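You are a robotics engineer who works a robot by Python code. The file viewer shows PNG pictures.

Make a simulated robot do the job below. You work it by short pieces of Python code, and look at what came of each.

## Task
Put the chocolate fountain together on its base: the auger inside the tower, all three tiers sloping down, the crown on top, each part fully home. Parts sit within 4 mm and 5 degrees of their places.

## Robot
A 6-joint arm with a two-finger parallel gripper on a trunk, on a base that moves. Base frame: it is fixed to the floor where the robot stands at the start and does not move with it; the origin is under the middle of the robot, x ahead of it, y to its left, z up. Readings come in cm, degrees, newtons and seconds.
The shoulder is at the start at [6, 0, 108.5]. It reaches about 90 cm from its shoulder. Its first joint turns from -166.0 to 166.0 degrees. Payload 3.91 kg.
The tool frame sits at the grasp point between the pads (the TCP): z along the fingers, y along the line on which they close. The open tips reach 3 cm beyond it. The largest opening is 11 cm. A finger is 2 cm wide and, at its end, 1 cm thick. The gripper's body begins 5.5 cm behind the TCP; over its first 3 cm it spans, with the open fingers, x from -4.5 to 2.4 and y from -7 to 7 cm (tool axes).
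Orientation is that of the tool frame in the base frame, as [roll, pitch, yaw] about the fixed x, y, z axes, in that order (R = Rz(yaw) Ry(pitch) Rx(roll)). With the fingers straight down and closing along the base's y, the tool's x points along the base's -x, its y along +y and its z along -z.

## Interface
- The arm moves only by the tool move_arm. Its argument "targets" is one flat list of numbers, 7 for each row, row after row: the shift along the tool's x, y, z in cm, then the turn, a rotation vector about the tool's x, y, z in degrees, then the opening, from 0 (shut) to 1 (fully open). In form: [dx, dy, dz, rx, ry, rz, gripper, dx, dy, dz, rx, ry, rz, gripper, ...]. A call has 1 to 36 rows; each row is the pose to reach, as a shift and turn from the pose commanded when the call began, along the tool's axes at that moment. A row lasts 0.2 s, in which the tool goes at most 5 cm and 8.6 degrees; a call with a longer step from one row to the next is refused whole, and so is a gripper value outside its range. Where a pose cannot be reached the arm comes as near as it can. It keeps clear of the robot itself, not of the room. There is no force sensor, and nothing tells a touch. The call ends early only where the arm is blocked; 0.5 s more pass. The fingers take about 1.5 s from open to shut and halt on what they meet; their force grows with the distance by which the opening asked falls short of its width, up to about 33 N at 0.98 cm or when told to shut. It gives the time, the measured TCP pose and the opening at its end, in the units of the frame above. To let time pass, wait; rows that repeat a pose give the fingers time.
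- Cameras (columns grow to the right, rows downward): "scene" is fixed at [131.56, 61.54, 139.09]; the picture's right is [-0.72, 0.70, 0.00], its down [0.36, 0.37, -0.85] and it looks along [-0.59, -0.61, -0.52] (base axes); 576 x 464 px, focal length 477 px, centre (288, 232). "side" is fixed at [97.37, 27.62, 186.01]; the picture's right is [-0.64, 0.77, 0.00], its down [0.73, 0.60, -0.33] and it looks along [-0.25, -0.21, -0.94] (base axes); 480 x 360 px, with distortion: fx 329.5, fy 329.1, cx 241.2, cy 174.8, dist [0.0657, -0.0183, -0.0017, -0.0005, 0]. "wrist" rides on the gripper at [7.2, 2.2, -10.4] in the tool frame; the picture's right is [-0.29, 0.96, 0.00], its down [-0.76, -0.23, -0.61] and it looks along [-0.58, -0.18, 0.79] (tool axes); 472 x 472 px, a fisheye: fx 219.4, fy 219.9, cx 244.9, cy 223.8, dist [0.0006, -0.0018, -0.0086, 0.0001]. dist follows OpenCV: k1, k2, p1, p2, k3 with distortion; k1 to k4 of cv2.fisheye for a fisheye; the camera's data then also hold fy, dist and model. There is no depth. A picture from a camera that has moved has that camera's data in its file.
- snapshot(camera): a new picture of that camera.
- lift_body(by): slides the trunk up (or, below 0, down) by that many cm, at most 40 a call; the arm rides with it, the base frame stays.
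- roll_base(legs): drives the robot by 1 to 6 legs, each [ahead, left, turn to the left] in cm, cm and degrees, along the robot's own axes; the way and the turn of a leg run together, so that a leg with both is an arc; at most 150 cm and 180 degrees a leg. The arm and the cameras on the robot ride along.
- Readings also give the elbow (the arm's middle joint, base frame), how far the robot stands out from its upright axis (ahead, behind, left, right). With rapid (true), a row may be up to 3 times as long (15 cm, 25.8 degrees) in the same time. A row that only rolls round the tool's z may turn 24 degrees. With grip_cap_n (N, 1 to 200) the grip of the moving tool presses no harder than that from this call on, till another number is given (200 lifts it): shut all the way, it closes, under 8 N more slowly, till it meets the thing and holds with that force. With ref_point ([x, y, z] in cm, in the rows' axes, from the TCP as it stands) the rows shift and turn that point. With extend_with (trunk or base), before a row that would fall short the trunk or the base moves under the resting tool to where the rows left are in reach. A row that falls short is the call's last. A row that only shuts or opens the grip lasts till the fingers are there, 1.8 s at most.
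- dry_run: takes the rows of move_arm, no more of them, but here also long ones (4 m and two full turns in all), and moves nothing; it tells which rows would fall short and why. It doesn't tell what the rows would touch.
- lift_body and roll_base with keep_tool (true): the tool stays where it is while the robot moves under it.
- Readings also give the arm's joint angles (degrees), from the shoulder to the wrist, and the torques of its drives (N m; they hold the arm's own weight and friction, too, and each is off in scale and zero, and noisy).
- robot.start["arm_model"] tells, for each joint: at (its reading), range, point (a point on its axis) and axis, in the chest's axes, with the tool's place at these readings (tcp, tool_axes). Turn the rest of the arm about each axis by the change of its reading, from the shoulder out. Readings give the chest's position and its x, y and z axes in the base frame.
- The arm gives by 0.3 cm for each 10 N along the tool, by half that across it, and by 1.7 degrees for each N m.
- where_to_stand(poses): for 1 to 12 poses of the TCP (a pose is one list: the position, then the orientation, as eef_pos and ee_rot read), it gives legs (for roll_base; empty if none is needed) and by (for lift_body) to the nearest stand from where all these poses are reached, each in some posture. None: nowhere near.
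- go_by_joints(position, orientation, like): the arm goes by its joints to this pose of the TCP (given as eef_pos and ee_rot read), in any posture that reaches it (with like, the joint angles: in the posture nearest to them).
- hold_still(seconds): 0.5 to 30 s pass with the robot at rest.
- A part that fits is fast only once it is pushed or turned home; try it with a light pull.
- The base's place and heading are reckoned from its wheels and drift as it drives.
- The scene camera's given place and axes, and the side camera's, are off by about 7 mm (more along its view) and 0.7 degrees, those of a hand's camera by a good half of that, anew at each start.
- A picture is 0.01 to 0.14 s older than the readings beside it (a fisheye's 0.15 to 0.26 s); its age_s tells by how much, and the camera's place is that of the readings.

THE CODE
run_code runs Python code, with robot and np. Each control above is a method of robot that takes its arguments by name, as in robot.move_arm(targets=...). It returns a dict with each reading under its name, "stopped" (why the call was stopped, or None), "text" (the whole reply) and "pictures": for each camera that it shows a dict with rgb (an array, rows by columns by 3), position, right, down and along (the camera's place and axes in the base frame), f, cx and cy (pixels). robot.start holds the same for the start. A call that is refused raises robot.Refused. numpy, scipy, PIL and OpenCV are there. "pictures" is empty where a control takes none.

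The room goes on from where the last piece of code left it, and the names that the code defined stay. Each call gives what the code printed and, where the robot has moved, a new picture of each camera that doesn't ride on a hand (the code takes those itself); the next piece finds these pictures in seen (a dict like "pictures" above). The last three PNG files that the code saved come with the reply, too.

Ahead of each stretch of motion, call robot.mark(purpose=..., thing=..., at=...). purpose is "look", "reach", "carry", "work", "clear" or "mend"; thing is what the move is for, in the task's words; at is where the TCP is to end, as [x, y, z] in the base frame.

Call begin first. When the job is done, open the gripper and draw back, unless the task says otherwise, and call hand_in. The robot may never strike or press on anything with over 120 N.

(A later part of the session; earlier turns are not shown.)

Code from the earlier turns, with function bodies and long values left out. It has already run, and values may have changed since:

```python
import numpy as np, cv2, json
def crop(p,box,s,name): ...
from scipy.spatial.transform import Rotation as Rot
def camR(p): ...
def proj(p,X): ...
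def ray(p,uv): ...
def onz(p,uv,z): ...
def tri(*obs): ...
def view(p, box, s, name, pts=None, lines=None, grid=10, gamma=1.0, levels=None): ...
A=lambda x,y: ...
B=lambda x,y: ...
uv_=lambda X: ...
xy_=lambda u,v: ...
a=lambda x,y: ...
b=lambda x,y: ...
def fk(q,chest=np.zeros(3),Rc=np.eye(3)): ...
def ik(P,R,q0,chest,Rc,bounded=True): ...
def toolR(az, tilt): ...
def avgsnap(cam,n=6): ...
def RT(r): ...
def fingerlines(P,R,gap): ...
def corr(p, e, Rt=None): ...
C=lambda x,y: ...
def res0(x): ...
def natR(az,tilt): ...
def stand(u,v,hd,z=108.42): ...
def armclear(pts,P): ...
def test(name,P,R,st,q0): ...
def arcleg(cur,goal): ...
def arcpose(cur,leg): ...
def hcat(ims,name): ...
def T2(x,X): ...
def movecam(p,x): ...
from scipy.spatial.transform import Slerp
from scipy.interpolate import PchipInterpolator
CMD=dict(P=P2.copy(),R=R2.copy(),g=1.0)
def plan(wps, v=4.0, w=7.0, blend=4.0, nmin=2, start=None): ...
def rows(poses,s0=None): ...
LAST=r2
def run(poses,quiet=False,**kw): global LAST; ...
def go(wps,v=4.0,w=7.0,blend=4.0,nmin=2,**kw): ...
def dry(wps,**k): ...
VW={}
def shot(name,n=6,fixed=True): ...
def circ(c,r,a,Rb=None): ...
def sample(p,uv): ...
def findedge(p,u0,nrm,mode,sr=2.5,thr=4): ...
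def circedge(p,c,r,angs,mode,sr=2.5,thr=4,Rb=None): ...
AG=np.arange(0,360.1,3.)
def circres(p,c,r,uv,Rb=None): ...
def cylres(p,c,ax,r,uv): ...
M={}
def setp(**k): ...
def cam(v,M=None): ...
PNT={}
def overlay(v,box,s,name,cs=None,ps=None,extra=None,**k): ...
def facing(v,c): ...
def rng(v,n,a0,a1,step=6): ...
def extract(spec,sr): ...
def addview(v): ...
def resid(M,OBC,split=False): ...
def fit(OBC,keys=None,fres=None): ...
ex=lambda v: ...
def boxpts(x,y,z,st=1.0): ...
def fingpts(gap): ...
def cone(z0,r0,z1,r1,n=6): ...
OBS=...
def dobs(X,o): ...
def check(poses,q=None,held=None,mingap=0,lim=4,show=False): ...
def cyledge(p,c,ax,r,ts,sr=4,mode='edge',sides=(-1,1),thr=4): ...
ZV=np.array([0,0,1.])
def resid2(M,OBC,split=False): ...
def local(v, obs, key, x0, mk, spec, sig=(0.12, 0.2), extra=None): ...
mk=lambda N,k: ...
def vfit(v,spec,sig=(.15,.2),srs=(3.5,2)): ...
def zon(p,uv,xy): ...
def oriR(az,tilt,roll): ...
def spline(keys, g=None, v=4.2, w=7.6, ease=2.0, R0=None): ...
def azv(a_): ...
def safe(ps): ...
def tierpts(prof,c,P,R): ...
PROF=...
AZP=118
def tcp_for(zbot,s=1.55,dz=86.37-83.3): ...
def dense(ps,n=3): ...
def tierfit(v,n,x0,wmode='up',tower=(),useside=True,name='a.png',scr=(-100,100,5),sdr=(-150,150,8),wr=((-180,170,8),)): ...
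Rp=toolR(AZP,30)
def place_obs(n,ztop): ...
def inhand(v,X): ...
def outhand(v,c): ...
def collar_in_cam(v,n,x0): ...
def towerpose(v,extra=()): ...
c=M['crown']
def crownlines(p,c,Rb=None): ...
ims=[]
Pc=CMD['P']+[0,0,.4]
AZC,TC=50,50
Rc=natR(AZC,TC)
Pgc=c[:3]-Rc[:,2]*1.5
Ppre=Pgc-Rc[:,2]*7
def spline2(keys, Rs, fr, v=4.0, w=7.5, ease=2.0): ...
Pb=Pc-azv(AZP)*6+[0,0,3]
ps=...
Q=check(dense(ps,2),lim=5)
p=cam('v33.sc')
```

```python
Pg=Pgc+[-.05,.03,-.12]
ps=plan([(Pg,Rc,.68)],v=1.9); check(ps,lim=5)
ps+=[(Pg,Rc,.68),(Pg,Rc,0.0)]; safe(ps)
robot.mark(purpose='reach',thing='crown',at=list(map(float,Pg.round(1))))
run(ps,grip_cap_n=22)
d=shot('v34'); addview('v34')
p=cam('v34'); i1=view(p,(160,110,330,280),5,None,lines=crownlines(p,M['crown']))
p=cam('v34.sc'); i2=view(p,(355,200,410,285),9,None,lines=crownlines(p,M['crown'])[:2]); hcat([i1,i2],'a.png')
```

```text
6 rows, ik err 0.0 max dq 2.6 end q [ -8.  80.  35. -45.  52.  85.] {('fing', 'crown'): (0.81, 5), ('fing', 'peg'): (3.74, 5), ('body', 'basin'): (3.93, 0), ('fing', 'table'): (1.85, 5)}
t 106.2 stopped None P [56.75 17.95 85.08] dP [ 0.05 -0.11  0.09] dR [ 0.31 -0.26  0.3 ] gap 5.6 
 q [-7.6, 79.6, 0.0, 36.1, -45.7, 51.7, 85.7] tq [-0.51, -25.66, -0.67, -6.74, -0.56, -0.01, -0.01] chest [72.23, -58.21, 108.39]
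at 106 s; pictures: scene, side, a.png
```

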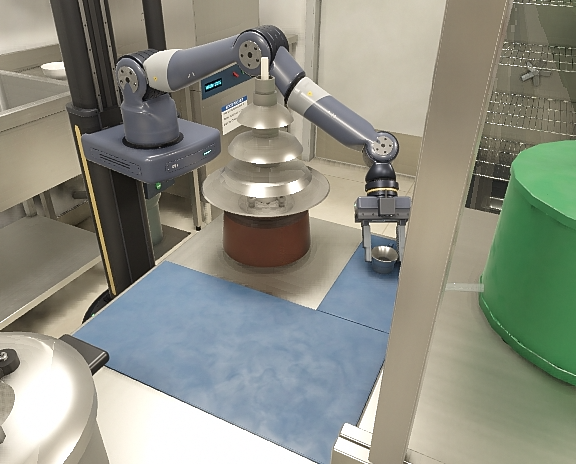

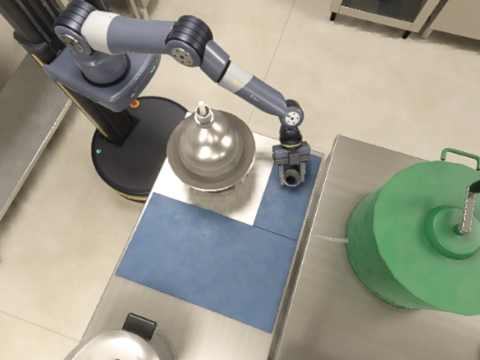

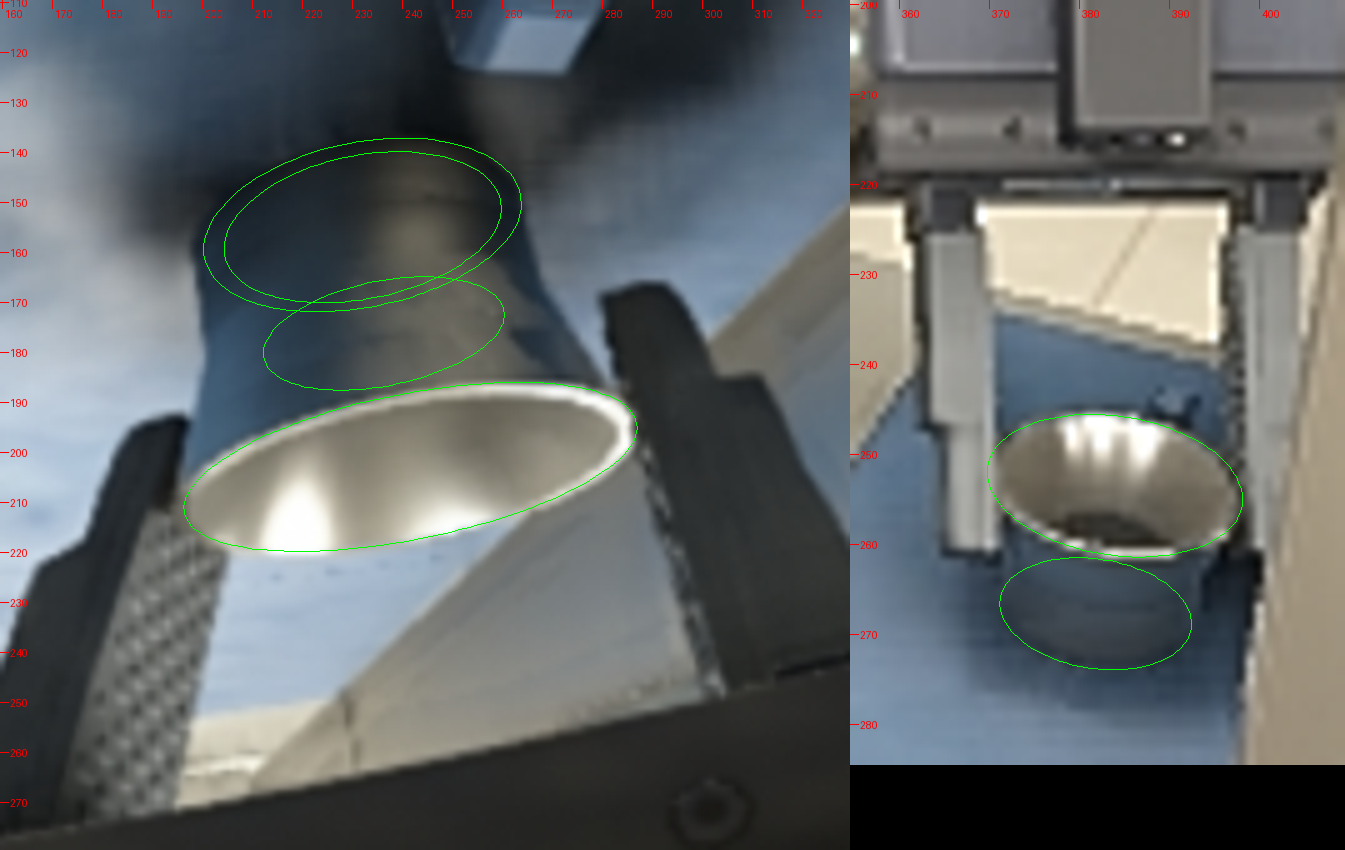

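```python
Pg=CMD['P'].copy(); Pm=RT(LAST)[0]
PROF['crown']=[(2.25,80.34),(2.25,82),(2.93,83.95),(1.6,82),(1.92,81.8),(1.92,80.34)]
held=tierpts(PROF['crown'],M['crown'],Pm,Rc); OBS.pop('crown')
AZK=95; Rk=natR(AZK,TC); rel=Rk@Rc.T@(np.r_[M['crown'][:2],80.34]-Pm); print(rel)
Ph=np.r_[M['T2'][:2],117.75]-rel+[-.1,.2,0]
keys=[(*Pg,AZC,TC,0,0),(*(Pg+[-.6,-.6,5]),AZC,TC,0,0),(54,11,107,62,TC,0,0),(60,1,126,82,TC,0,0),(Ph[0]-1.5,Ph[1]+.4,128,AZK,TC,0,0),(Ph[0],Ph[1],126.3,AZK,TC,0,0),(*Ph,AZK,TC,0,0)]
ps=spline(keys,v=3.3,ease=2.5); check(dense(ps)[:-8],held=held,mingap=5.6,lim=4.5); check(ps,held=held,mingap=5.6); safe(ps)
```

```text
[-0.14265889  1.01460883 -4.74      ]
58 rows, ik err 0.0 max dq 4.1 end q [12.  7. 82.  4. 51. -6.] {('fing', 'table'): (2.06, 0), ('fing', 'peg'): (3.72, 0), ('body', 'basin'): (3.94, 10), ('held', 'table'): (0.26, 0), ('held', 'peg'): (2.97, 0), ('held', 'auger'): (1.51, 57), ('fing', 'auger'): (3.59, 57)}
22 rows, ik err 0.0 max dq 11.9 end q [14.  7. 89.  5. 44. -8.] {('fing', 'table'): (2.48, 0), ('fing', 'peg'): (3.96, 0), ('held', 'table'): (0.68, 0), ('held', 'peg'): (2.98, 1), ('held', 'auger'): (0.65, 21), ('fing', 'auger'): (2.07, 21), ('held', 'tower'): (0.8, 21), ('fing', 'tower'): (2.78, 21), ('held', 'small_on'): (3.27, 21)}
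at 106 s; pictures: scene, side
```

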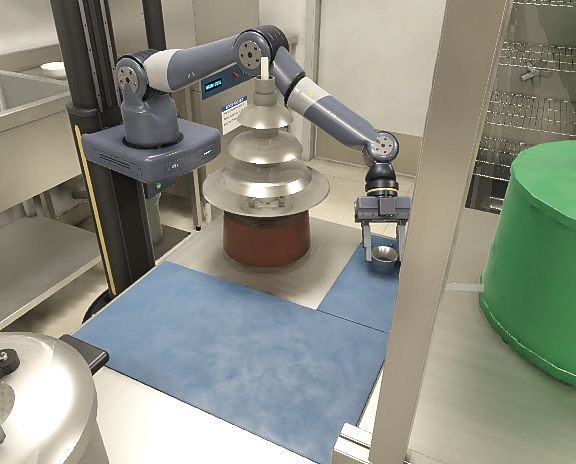

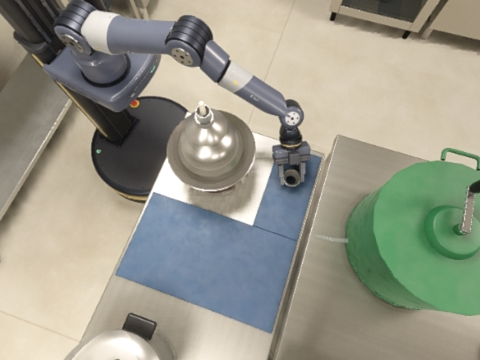

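```python
robot.mark(purpose='carry',thing='crown',at=list(map(float,Ph.round(1))))
run(ps)
d=shot('v35'); addview('v35')
cK=inhand('v34',M['crown'][:3]); X=outhand('v35',cK); print(X.round(2),(X[:2]-M['T2'][:2]).round(2))
p=cam('v35'); i1=view(p,(160,70,330,250),5,None,lines=crownlines(p,X)[:2]+[proj(p,circ(M['T2'],1.8,AG)),proj(p,circ((*M['T2'][:2],114.44),2.29,AG))])
p=cam('v35.sc'); i2=view(p,(240,30,290,110),10,None,lines=crownlines(p,X)[:2]+[proj(p,circ(M['T2'],1.8,AG))],grid=5); hcat([i1,i2],'a.png')
p=cam('v35.sd'); view(p,(175,70,230,125),14,'b.png',lines=crownlines(p,X)[:1],grid=5)
```

```text
t 110.9 stopped None P [ 70.27  -4.75 122.49] dP [ 0.15 -0.21  0.  ] dR [ 0.11 -0.07  0.14] gap 5.6 
 q [13.9, 7.1, 0.0, 89.4, 5.6, 43.5, -8.6] tq [-1.02, -9.39, -0.57, -8.73, 0.08, -0.65, 0.08] chest [72.43, -58.27, 108.53]
[ 70.08  -3.7  121.4 ] [-0.01  0.02]
at 111 s; pictures: scene, side, a.png, b.png
```

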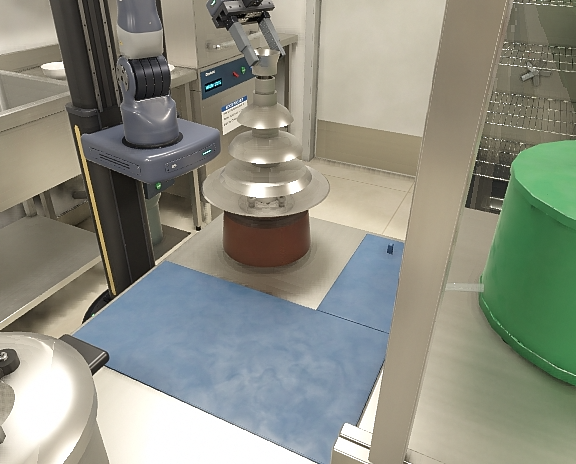

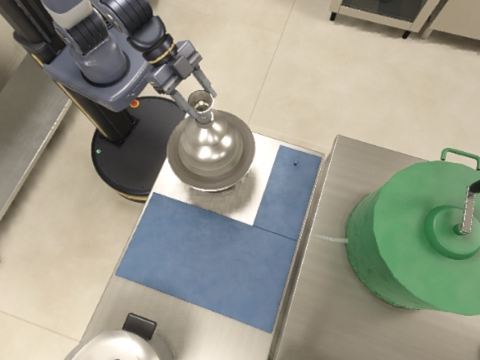

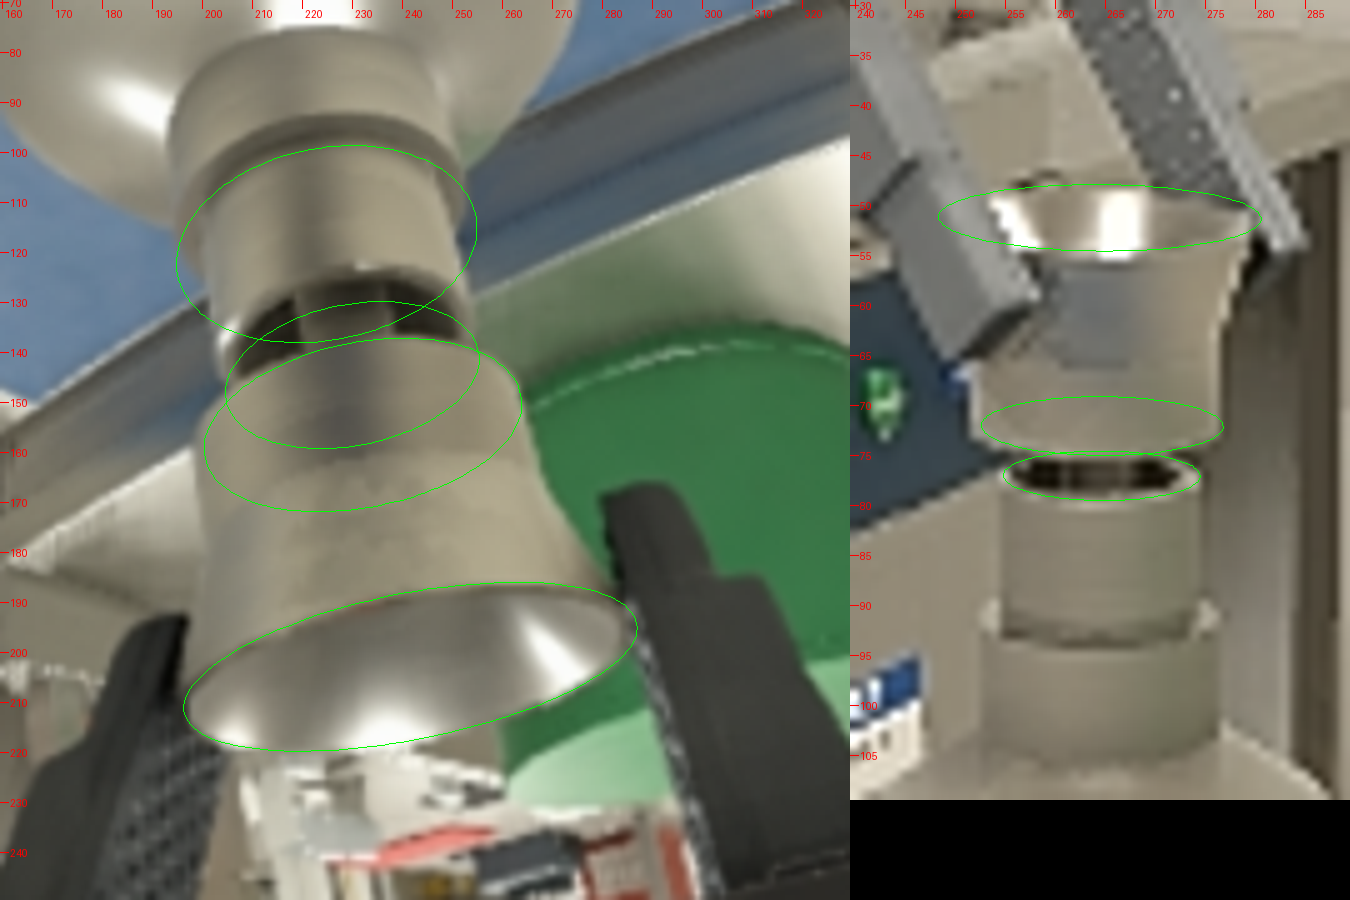

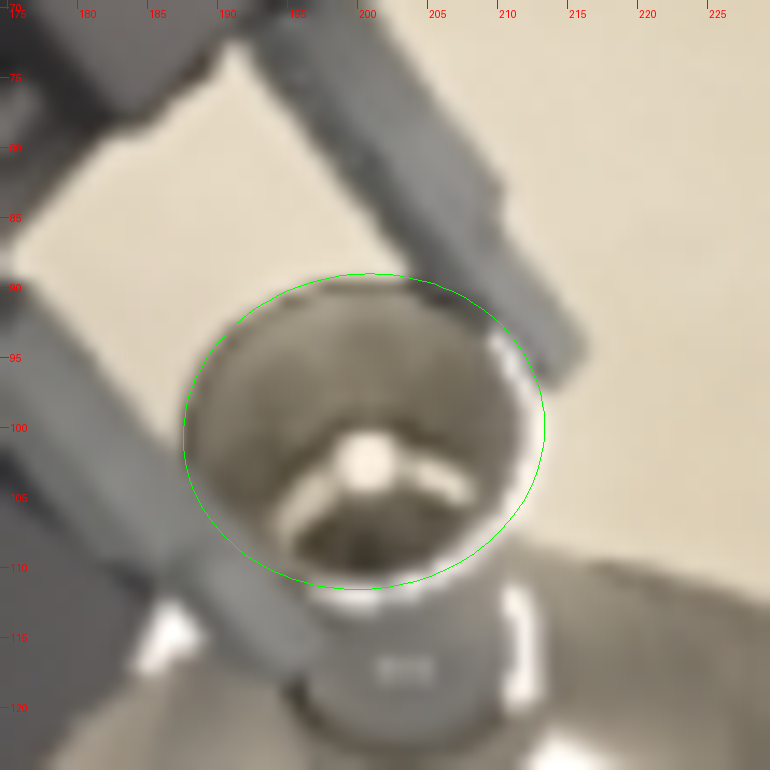

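```python
def crownfit(v,x0,e0=(0,0,.3),usebore=True,name='a.png'):
    M['kp']=np.array(x0,float); M['kr']=np.array([2.87,2.27,3.62]); M['e_'+v]=np.r_[e0,0,0,0.]
    F2=M['T2'][:2]
    for sr in (3.5,1.8):
        c=M['kp']; cb=c-[0,0,M['kr'][2]]; p=cam(v); fa=facing(v,c); fs=facing('sc',c); O=[]
        O.append((v,'rim',circedge(p,c,M['kr'][0],fa+np.r_[np.arange(-60,60,8),np.arange(130,240,8)],'edge',sr,3)))
        if usebore:
            O.append((v,'bot',circedge(p,cb,M['kr'][1],fa+np.r_[np.arange(-70,-20,6),np.arange(20,70,6)],'down',sr,3)))
            O.append((v,'bore',circedge(p,M['T2'],1.58,fa+np.r_[np.arange(-70,-25,6),np.arange(25,70,6)],'up',sr,3)))
        O.append((v,'skirt',circedge(p,(*F2,109.12),5.43,fa+np.r_[np.arange(70,125,6),np.arange(-125,-70,6)],'edge',sr,3)))
        O.append((v,'tcyl',cyledge(p,(*F2,0),ZV,1.83,np.arange(115.3,116.6,.2) if usebore else np.arange(114.9,115.3,.2),sr,thr=2)))
        O.append((v,'kcyl',cyledge(p,cb,ZV,M['kr'][1],np.arange(.2,1.2,.15),sr,thr=2)))
        O.append((v+'.sc','kcyl',cyledge(cam(v+'.sc'),cb,ZV,M['kr'][1],np.arange(.15,1.0,.15),min(sr,2),thr=2)))
        O.append((v+'.sc','bot',circedge(cam(v+'.sc'),cb,M['kr'][1],fs+np.arange(-50,51,10),'edge',1.5,3)))
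        O.append((v+'.sd','rim',circedge(cam(v+'.sd'),c,2.8,facing('sd',c)+np.arange(0,110,10),'ridge',1.8,3)))
        def f(N,_):
            c=N['kp']; cb=c-[0,0,N['kr'][2]]; r=[N['e_'+v]/np.array([.25]*3+[.25]*3),(N['kr']-[2.87,2.27,3.62])/[.04,.05,.05]]
            for vv,k,uv in O:
                if not len(uv): continue
                p=cam(vv,N); w_=.4*max(1,np.sqrt(len(uv)/8))
                r.append({'rim':lambda:circres(p,c,N['kr'][0]-(.07 if 'sd' in vv else 0),uv),'bot':lambda:circres(p,cb,N['kr'][1]-.03,uv),'bore':lambda:circres(p,M['T2'],1.58,uv),'skirt':lambda:circres(p,(*F2,109.12),5.43,uv)/2,'tcyl':lambda:cylres(p,(*F2,115),ZV,1.83,uv),'kcyl':lambda:cylres(p,cb,ZV,N['kr'][1],uv)}[k]()/w_)
            return np.concatenate(r)
        cost,SD=fit(None,['e_'+v,'kp','kr'],f)
    print('cost',round(cost,1),'e',M['e_'+v].round(2),'rim',M['kp'].round(2),SD['kp'].round(2),M['kr'].round(2),'offset',(M['kp'][:2]-F2).round(2),'bottom z',(M['kp'][2]-M['kr'][2]).round(2))
    c=M['kp']; cb=c-[0,0,M['kr'][2]]; Ls=lambda p:[proj(p,circ(c,M['kr'][0],AG)),proj(p,circ(cb,M['kr'][1],AG)),proj(p,circ(M['T2'],1.58,AG))]
    p=cam(v); i1=view(p,(150,40,320,240),4.6,None,lines=Ls(p),pts=np.vstack([uv for vv,k,uv in O if vv==v]))
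    p=cam(v+'.sc'); i2=view(p,(240,30,290,110),11,None,lines=Ls(p),pts=np.vstack([uv for vv,k,uv in O if vv==v+'.sc']),grid=5); hcat([i1,i2],name)
crownfit('v35',(70.08,-3.7,121.35),e0=(0,.1,.3))
```

```text
cost 39.1 e [ 0.05  0.45  0.31 -0.29  0.03 -0.01] rim [ 70.17  -3.7  121.48] [0.02 0.03 0.04] [2.91 2.21 3.77] offset [0.09 0.02] bottom z 117.7
at 111 s; pictures: a.png
```

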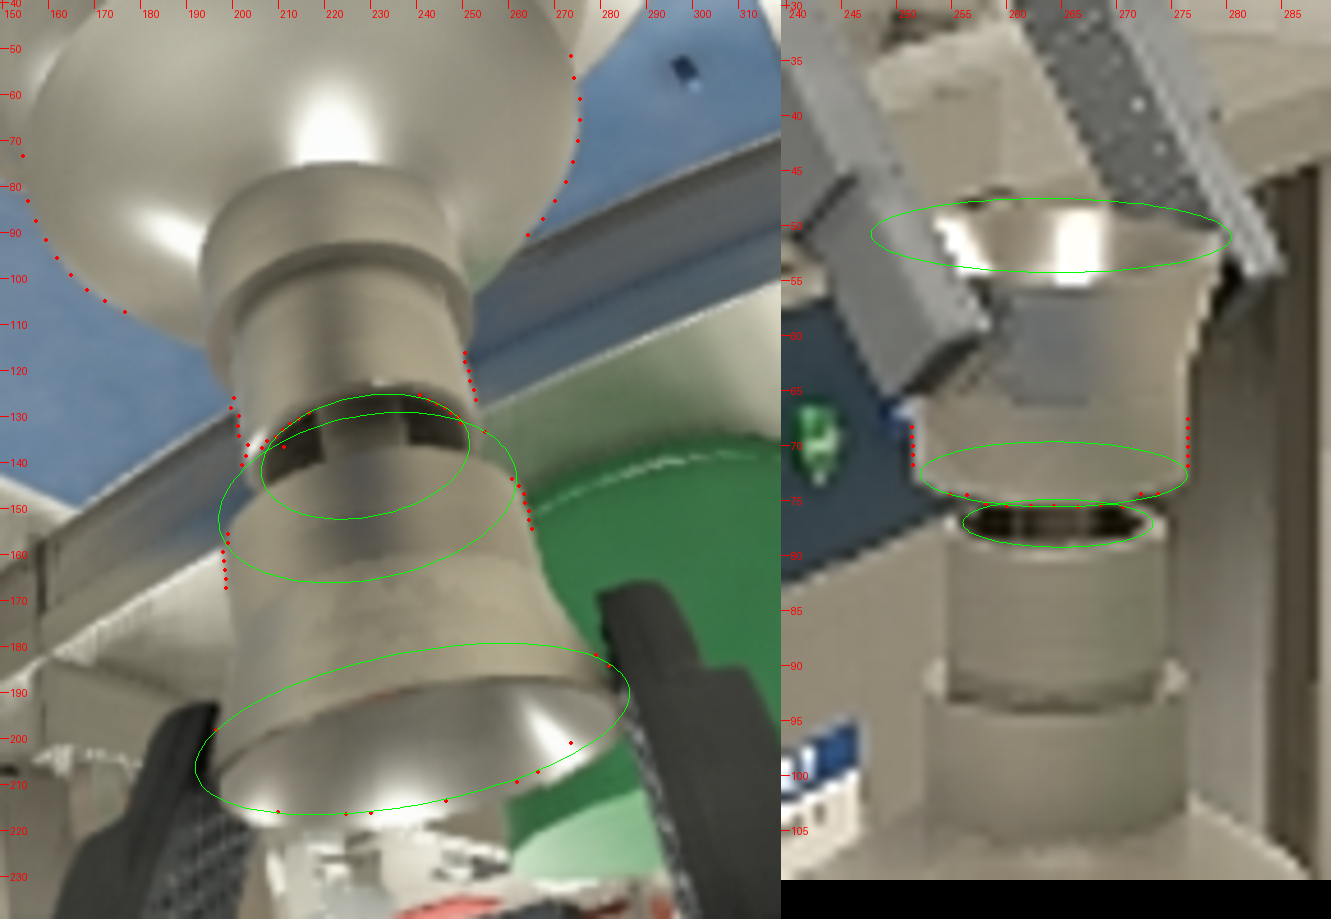

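```python
M['e_v35']=np.array([0,0,.4,0,0,0.]); X=outhand('v35',cK)
crownfit('v35',X,e0=(0,0,.4))
d=VW['v35']
hcat([view(d['w'],(190,110,275,180),9,None,grid=5,levels=(60,220)),view(cam('v35.sc'),(246,60,283,86),17,None,grid=5,levels=(60,200))],'b.png')
view(VW['v34']['w'],(180,120,290,200),9,'c.png',grid=5,levels=(0,120))
```

```text
cost 31.4 e [ 0.06  0.37  0.24  0.1   0.1  -0.03] rim [ 70.19  -3.58 121.78] [0.02 0.04 0.04] [2.86 2.23 3.61] offset [0.11 0.14] bottom z 118.17
at 111 s; pictures: a.png, b.png, c.png
```

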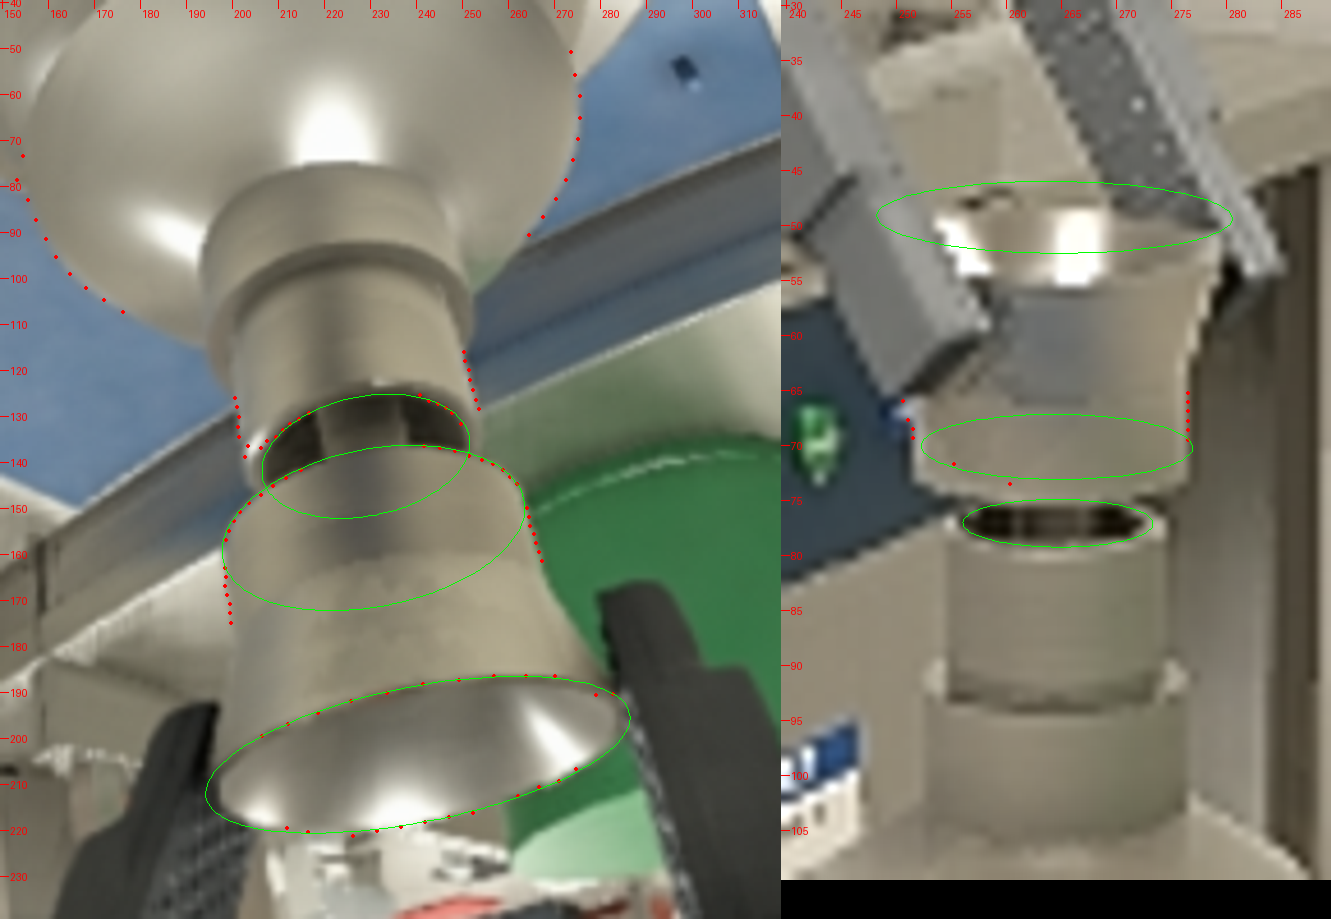

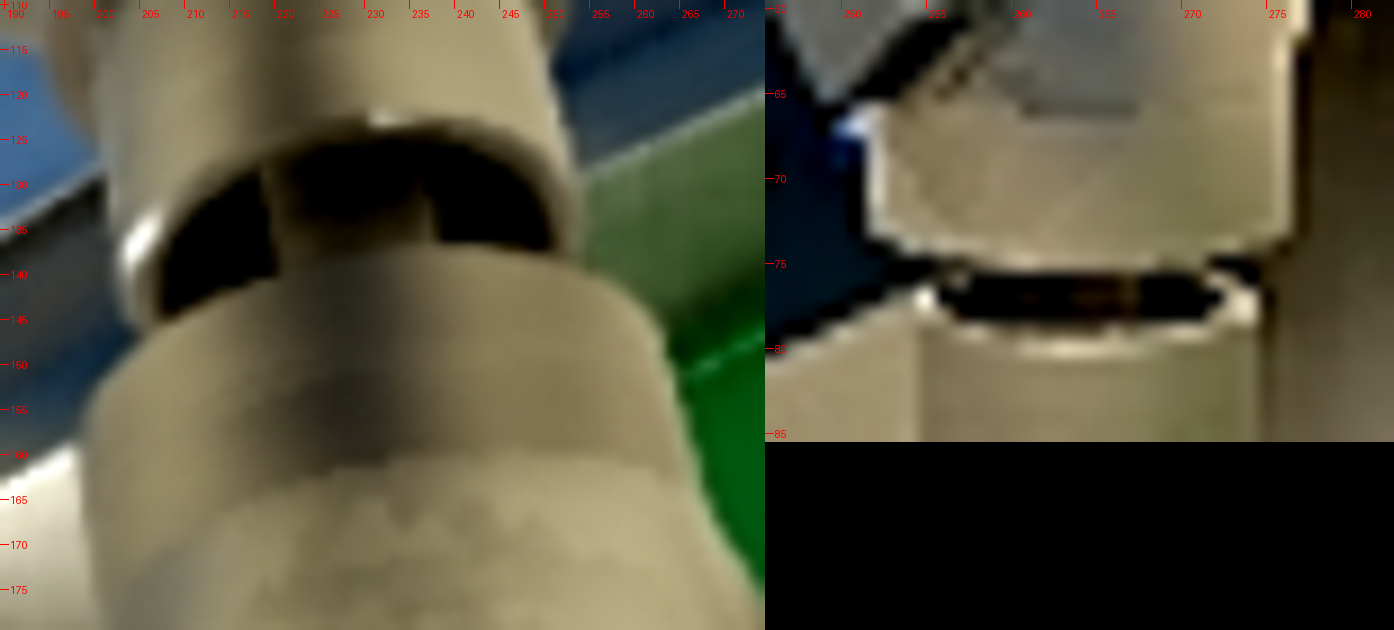

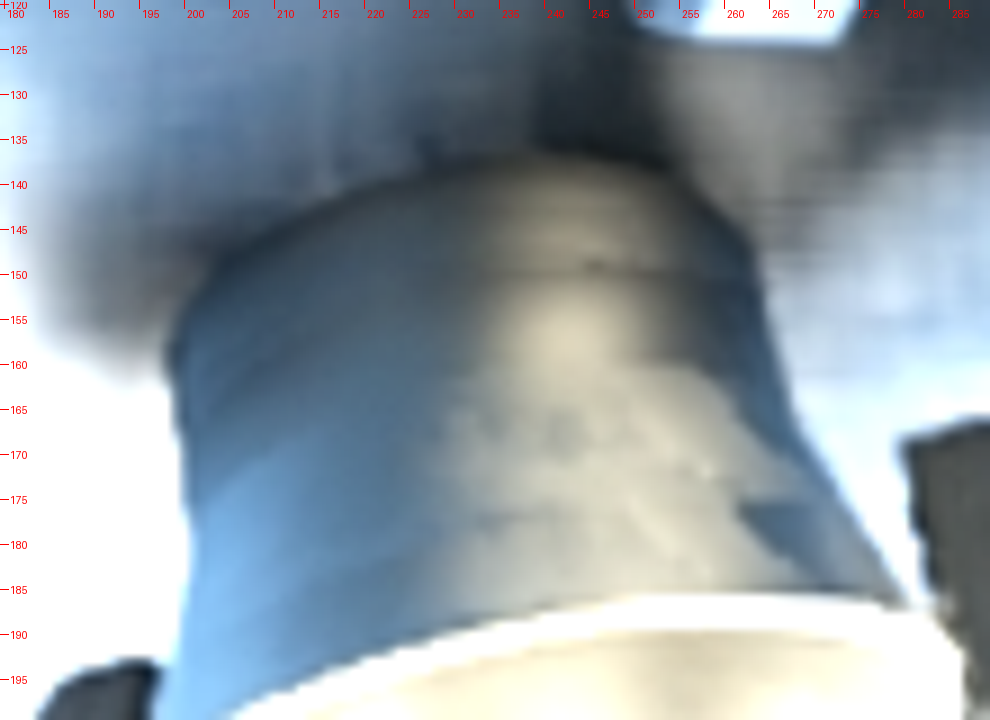

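```python
Pc=CMD['P']+[-.1,-.08,0]
robot.mark(purpose='carry',thing='crown',at=list(map(float,(Pc+[0,0,-2.3]).round(1))))
run([(Pc+[0,0,-z],Rk,0) for z in (.15,.4,.7,1.0,1.3,1.5)])
d=shot('v36'); addview('v36')
X=outhand('v36',cK)
p=cam('v36'); i1=view(p,(160,70,330,250),5,None,lines=crownlines(p,X)[:2])
p=cam('v36.sc'); i2=view(p,(240,30,290,110),11,None,grid=5); hcat([i1,i2],'a.png')
```

```text
t 112.6 stopped None P [ 70.26  -4.89 120.9 ] dP [ 0.24 -0.27 -0.09] dR [ 0.11 -0.07  0.14] gap 5.6 
 q [13.7, 7.4, 0.0, 91.8, 5.7, 40.8, -8.7] tq [-0.2, -10.06, -0.63, -8.24, 0.27, -0.79, -0.03] chest [72.43, -58.28, 108.53]
at 113 s; pictures: scene, side, a.png
```

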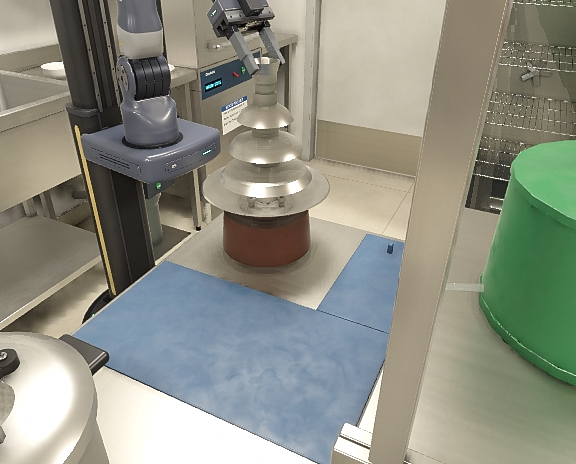

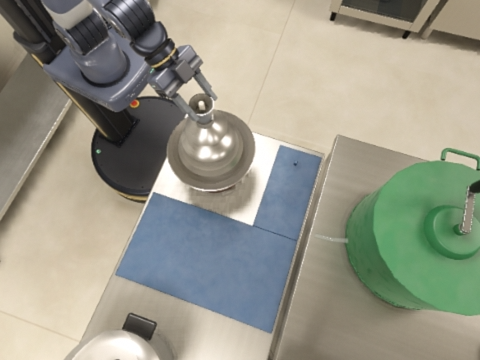

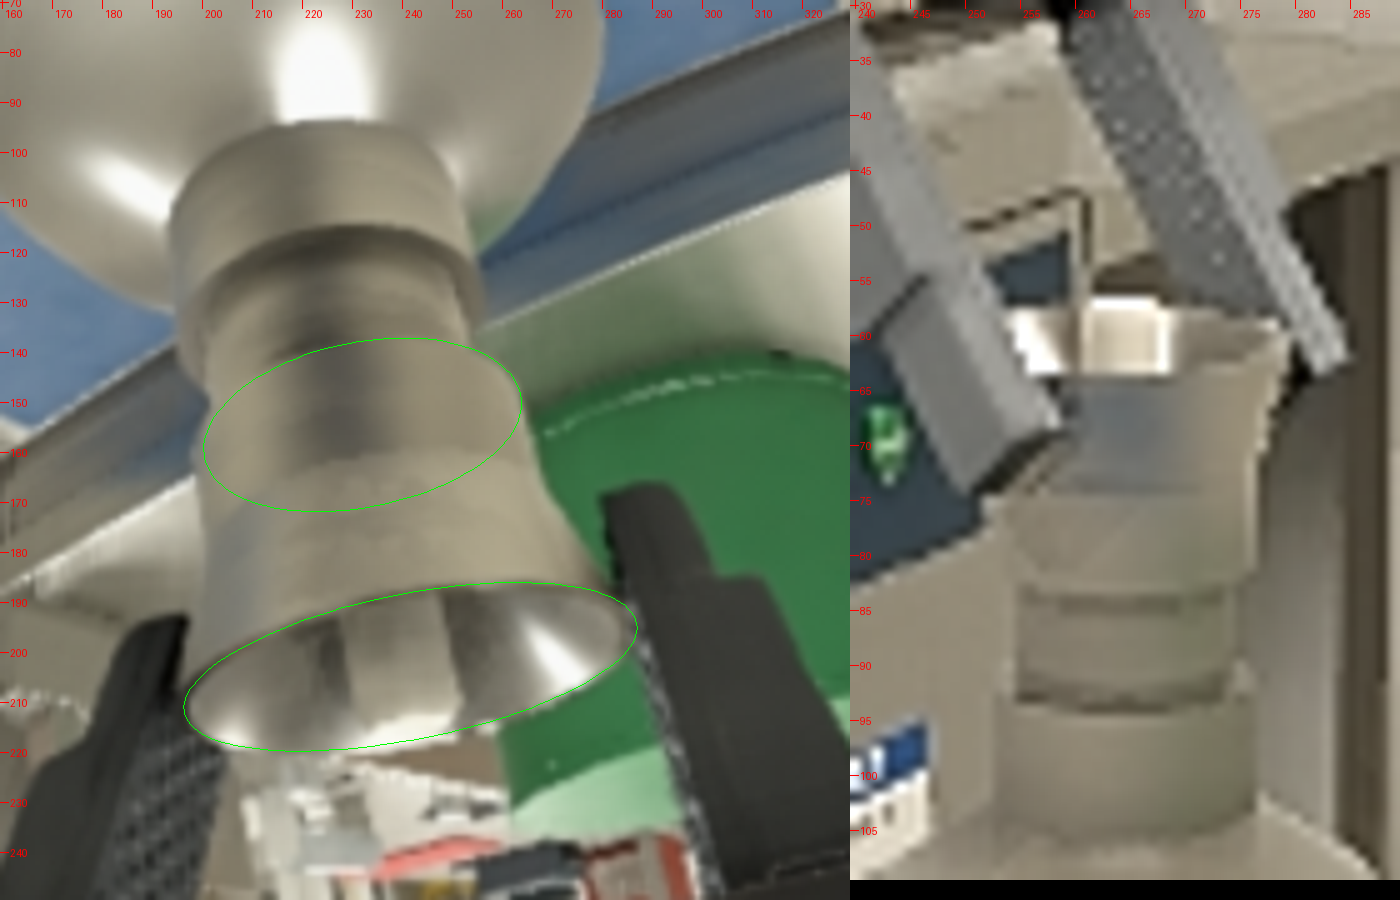

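```python
Pc=CMD['P'].copy()
robot.mark(purpose='work',thing='crown',at=list(map(float,(Pc+[0,0,-1.05]).round(1))))
run([(Pc+[0,0,-z],Rk,0) for z in (.25,.5,.7,.9,1.05)])
d=shot('v37'); addview('v37')
X=outhand('v37',cK)
p=cam('v37'); i1=view(p,(160,70,330,250),5,None,lines=crownlines(p,X)[:2])
p=cam('v37.sc'); i2=view(p,(240,30,290,110),11,None,grid=5); hcat([i1,i2],'a.png')
```

```text
t 113.7 stopped None P [ 70.33  -4.94 120.11] dP [ 0.31 -0.32  0.17] dR [ 0.21 -0.06  0.14] gap 5.6 
 q [13.8, 7.7, 0.0, 93.1, 5.9, 39.1, -9.1] tq [0.14, -9.08, -0.63, -6.56, 0.12, -0.31, -0.03] chest [72.43, -58.28, 108.54]
at 114 s; pictures: scene, side, a.png
```

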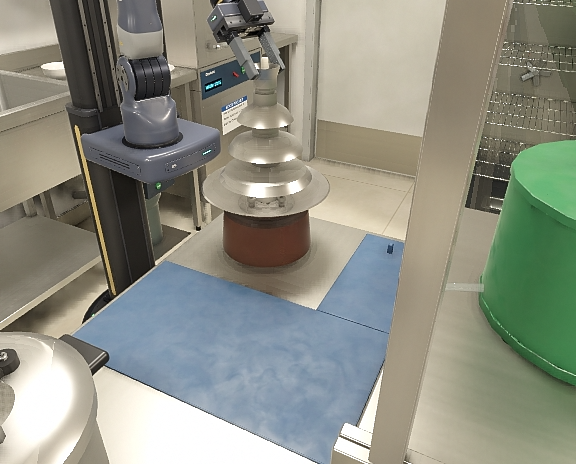

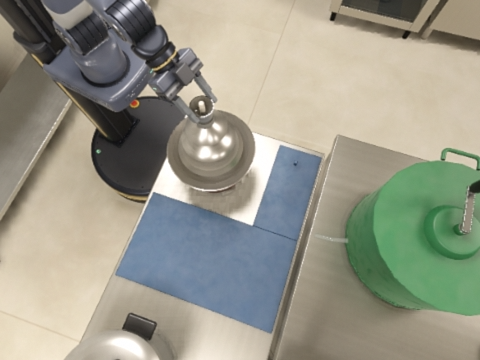

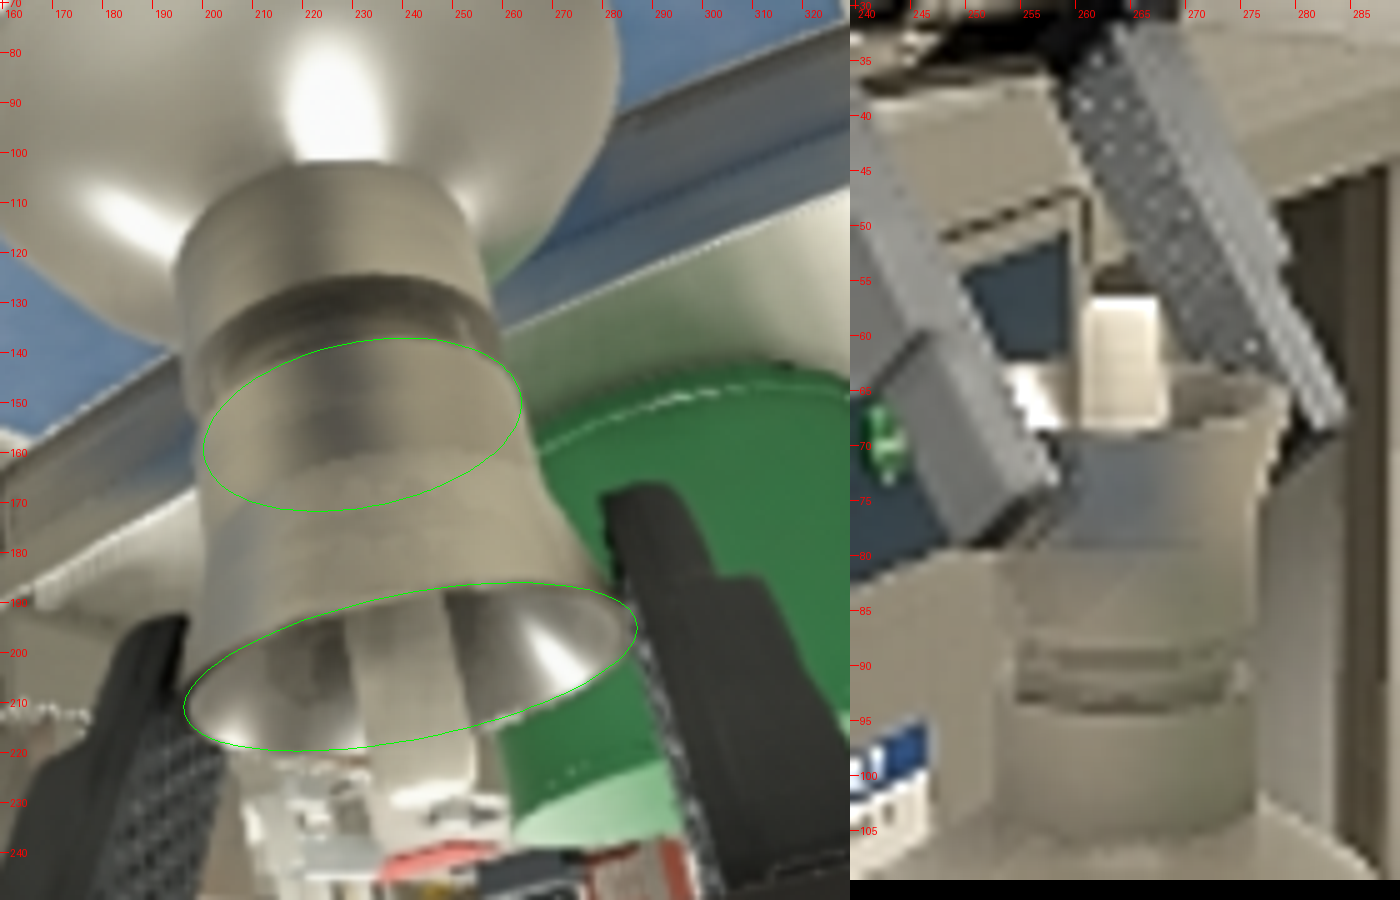

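```python
Pc=CMD['P'].copy()
robot.mark(purpose='work',thing='crown',at=list(map(float,(Pc+[0,0,-.3]).round(1))))
run([(Pc+[0,0,-z],Rk,0) for z in (.15,.3)])
d=shot('v38'); addview('v38')
hcat([view(cam(v+'.sc'),(240,45,290,110),12,None,grid=5) for v in ('v37','v38')],'a.png')
```

```text
t 114.3 stopped None P [ 70.24  -5.   120.01] dP [ 0.22 -0.38  0.37] dR [ 0.51 -0.11  0.07] gap 5.6 
 q [13.8, 7.6, 0.0, 93.4, 6.1, 38.6, -9.2] tq [-1.11, -5.66, -0.7, -4.28, 0.2, 0.47, 0.0] chest [72.45, -58.3, 108.55]
at 114 s; pictures: scene, side, a.png
```

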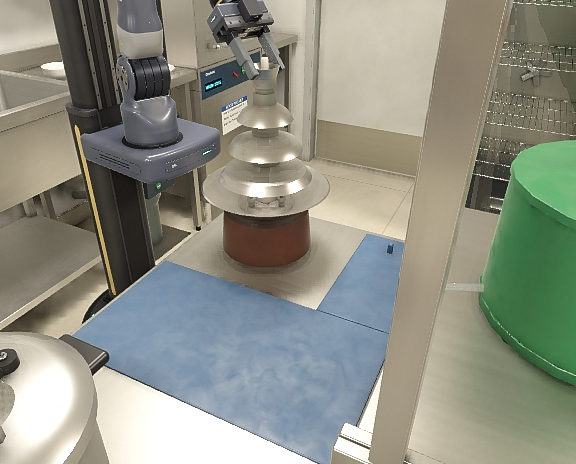

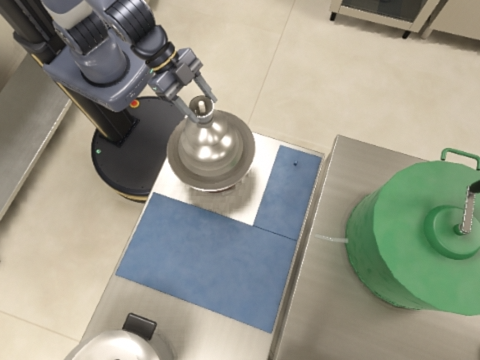

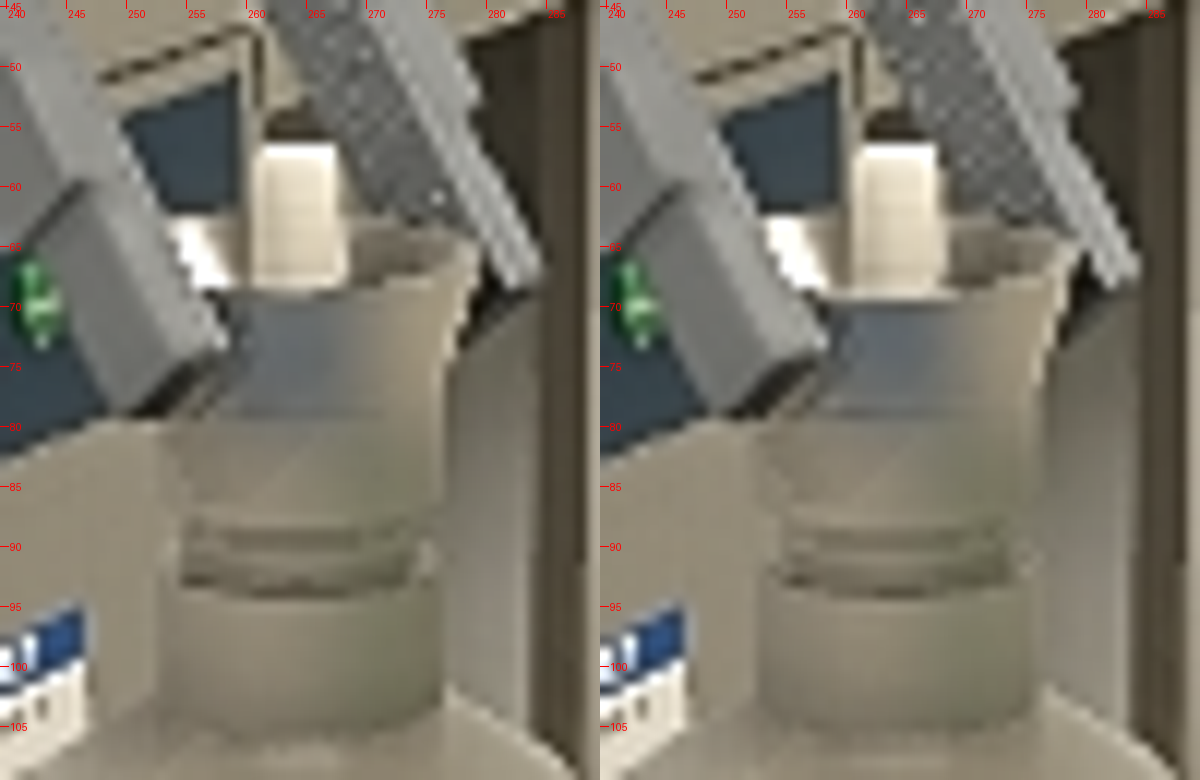

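```python
OBS['crown_on']=(M['F'],[(115.3,117,2.25)]+cone(117,2.25,118.95,2.95,3))
Pc=CMD['P']+[0,0,.42]
Pe=Pc-Rk[:,2]*9+np.array([0,-7,3])
ps=spline([(*Pc,AZK,TC,0,.75),(*(Pc-Rk[:,2]*7),AZK,TC,0,.9),(*Pe,AZK,TC+4,0,1.0)],v=3.0)
check(ps); 
robot.mark(purpose='clear',thing='crown',at=list(map(float,Pe.round(1))))
allp=[(Pc,Rk,0.0),(Pc,Rk,.75)]+ps; safe(allp)
run(allp)
d=shot('v39'); addview('v39')
p=cam('v39.sc'); F2=M['T2'][:2]
L=[proj(p,circ((*F2,z),r_,AG)) for z,r_ in ((97.1,9.45),(103.06,7.42),(109.12,5.43),(118.9,2.87))]
hcat([view(p,(195,40,335,275),4.6,None),view(p,(195,40,335,275),4.6,None,lines=L)],'a.png')
view(cam('v39'),(60,0,400,300),3.4,'b.png')
p=cam('v39.sd'); view(p,(155,75,270,200),8,'c.png',lines=[proj(p,circ((*F2,z),r_,AG)) for z,r_ in ((97.1,9.45),(103.06,7.42),(109.12,5.43),(118.9,2.87))])
```

```text
8 rows, ik err 0.0 max dq 4.8 end q [ 14. -12.  92.   4.  64.  -7.] {('fing', 'tower'): (2.39, 0), ('fing', 'auger'): (3.4, 0), ('fing', 'small_on'): (3.69, 0), ('fing', 'crown_on'): (1.26, 0)}
t 117.7 stopped None P [ 70.57 -17.65 129.9 ] dP [ 0.04 -0.27 -0.05] dR [ 0.31 -0.05 -0.06] gap 10.82 
 q [15.0, -12.5, 0.0, 92.2, 4.6, 64.2, -7.7] tq [-0.29, -2.37, -0.55, -8.09, 0.21, -0.64, -0.03] chest [72.36, -58.45, 108.41]
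at 118 s; pictures: scene, side, a.png, b.png, c.png
```

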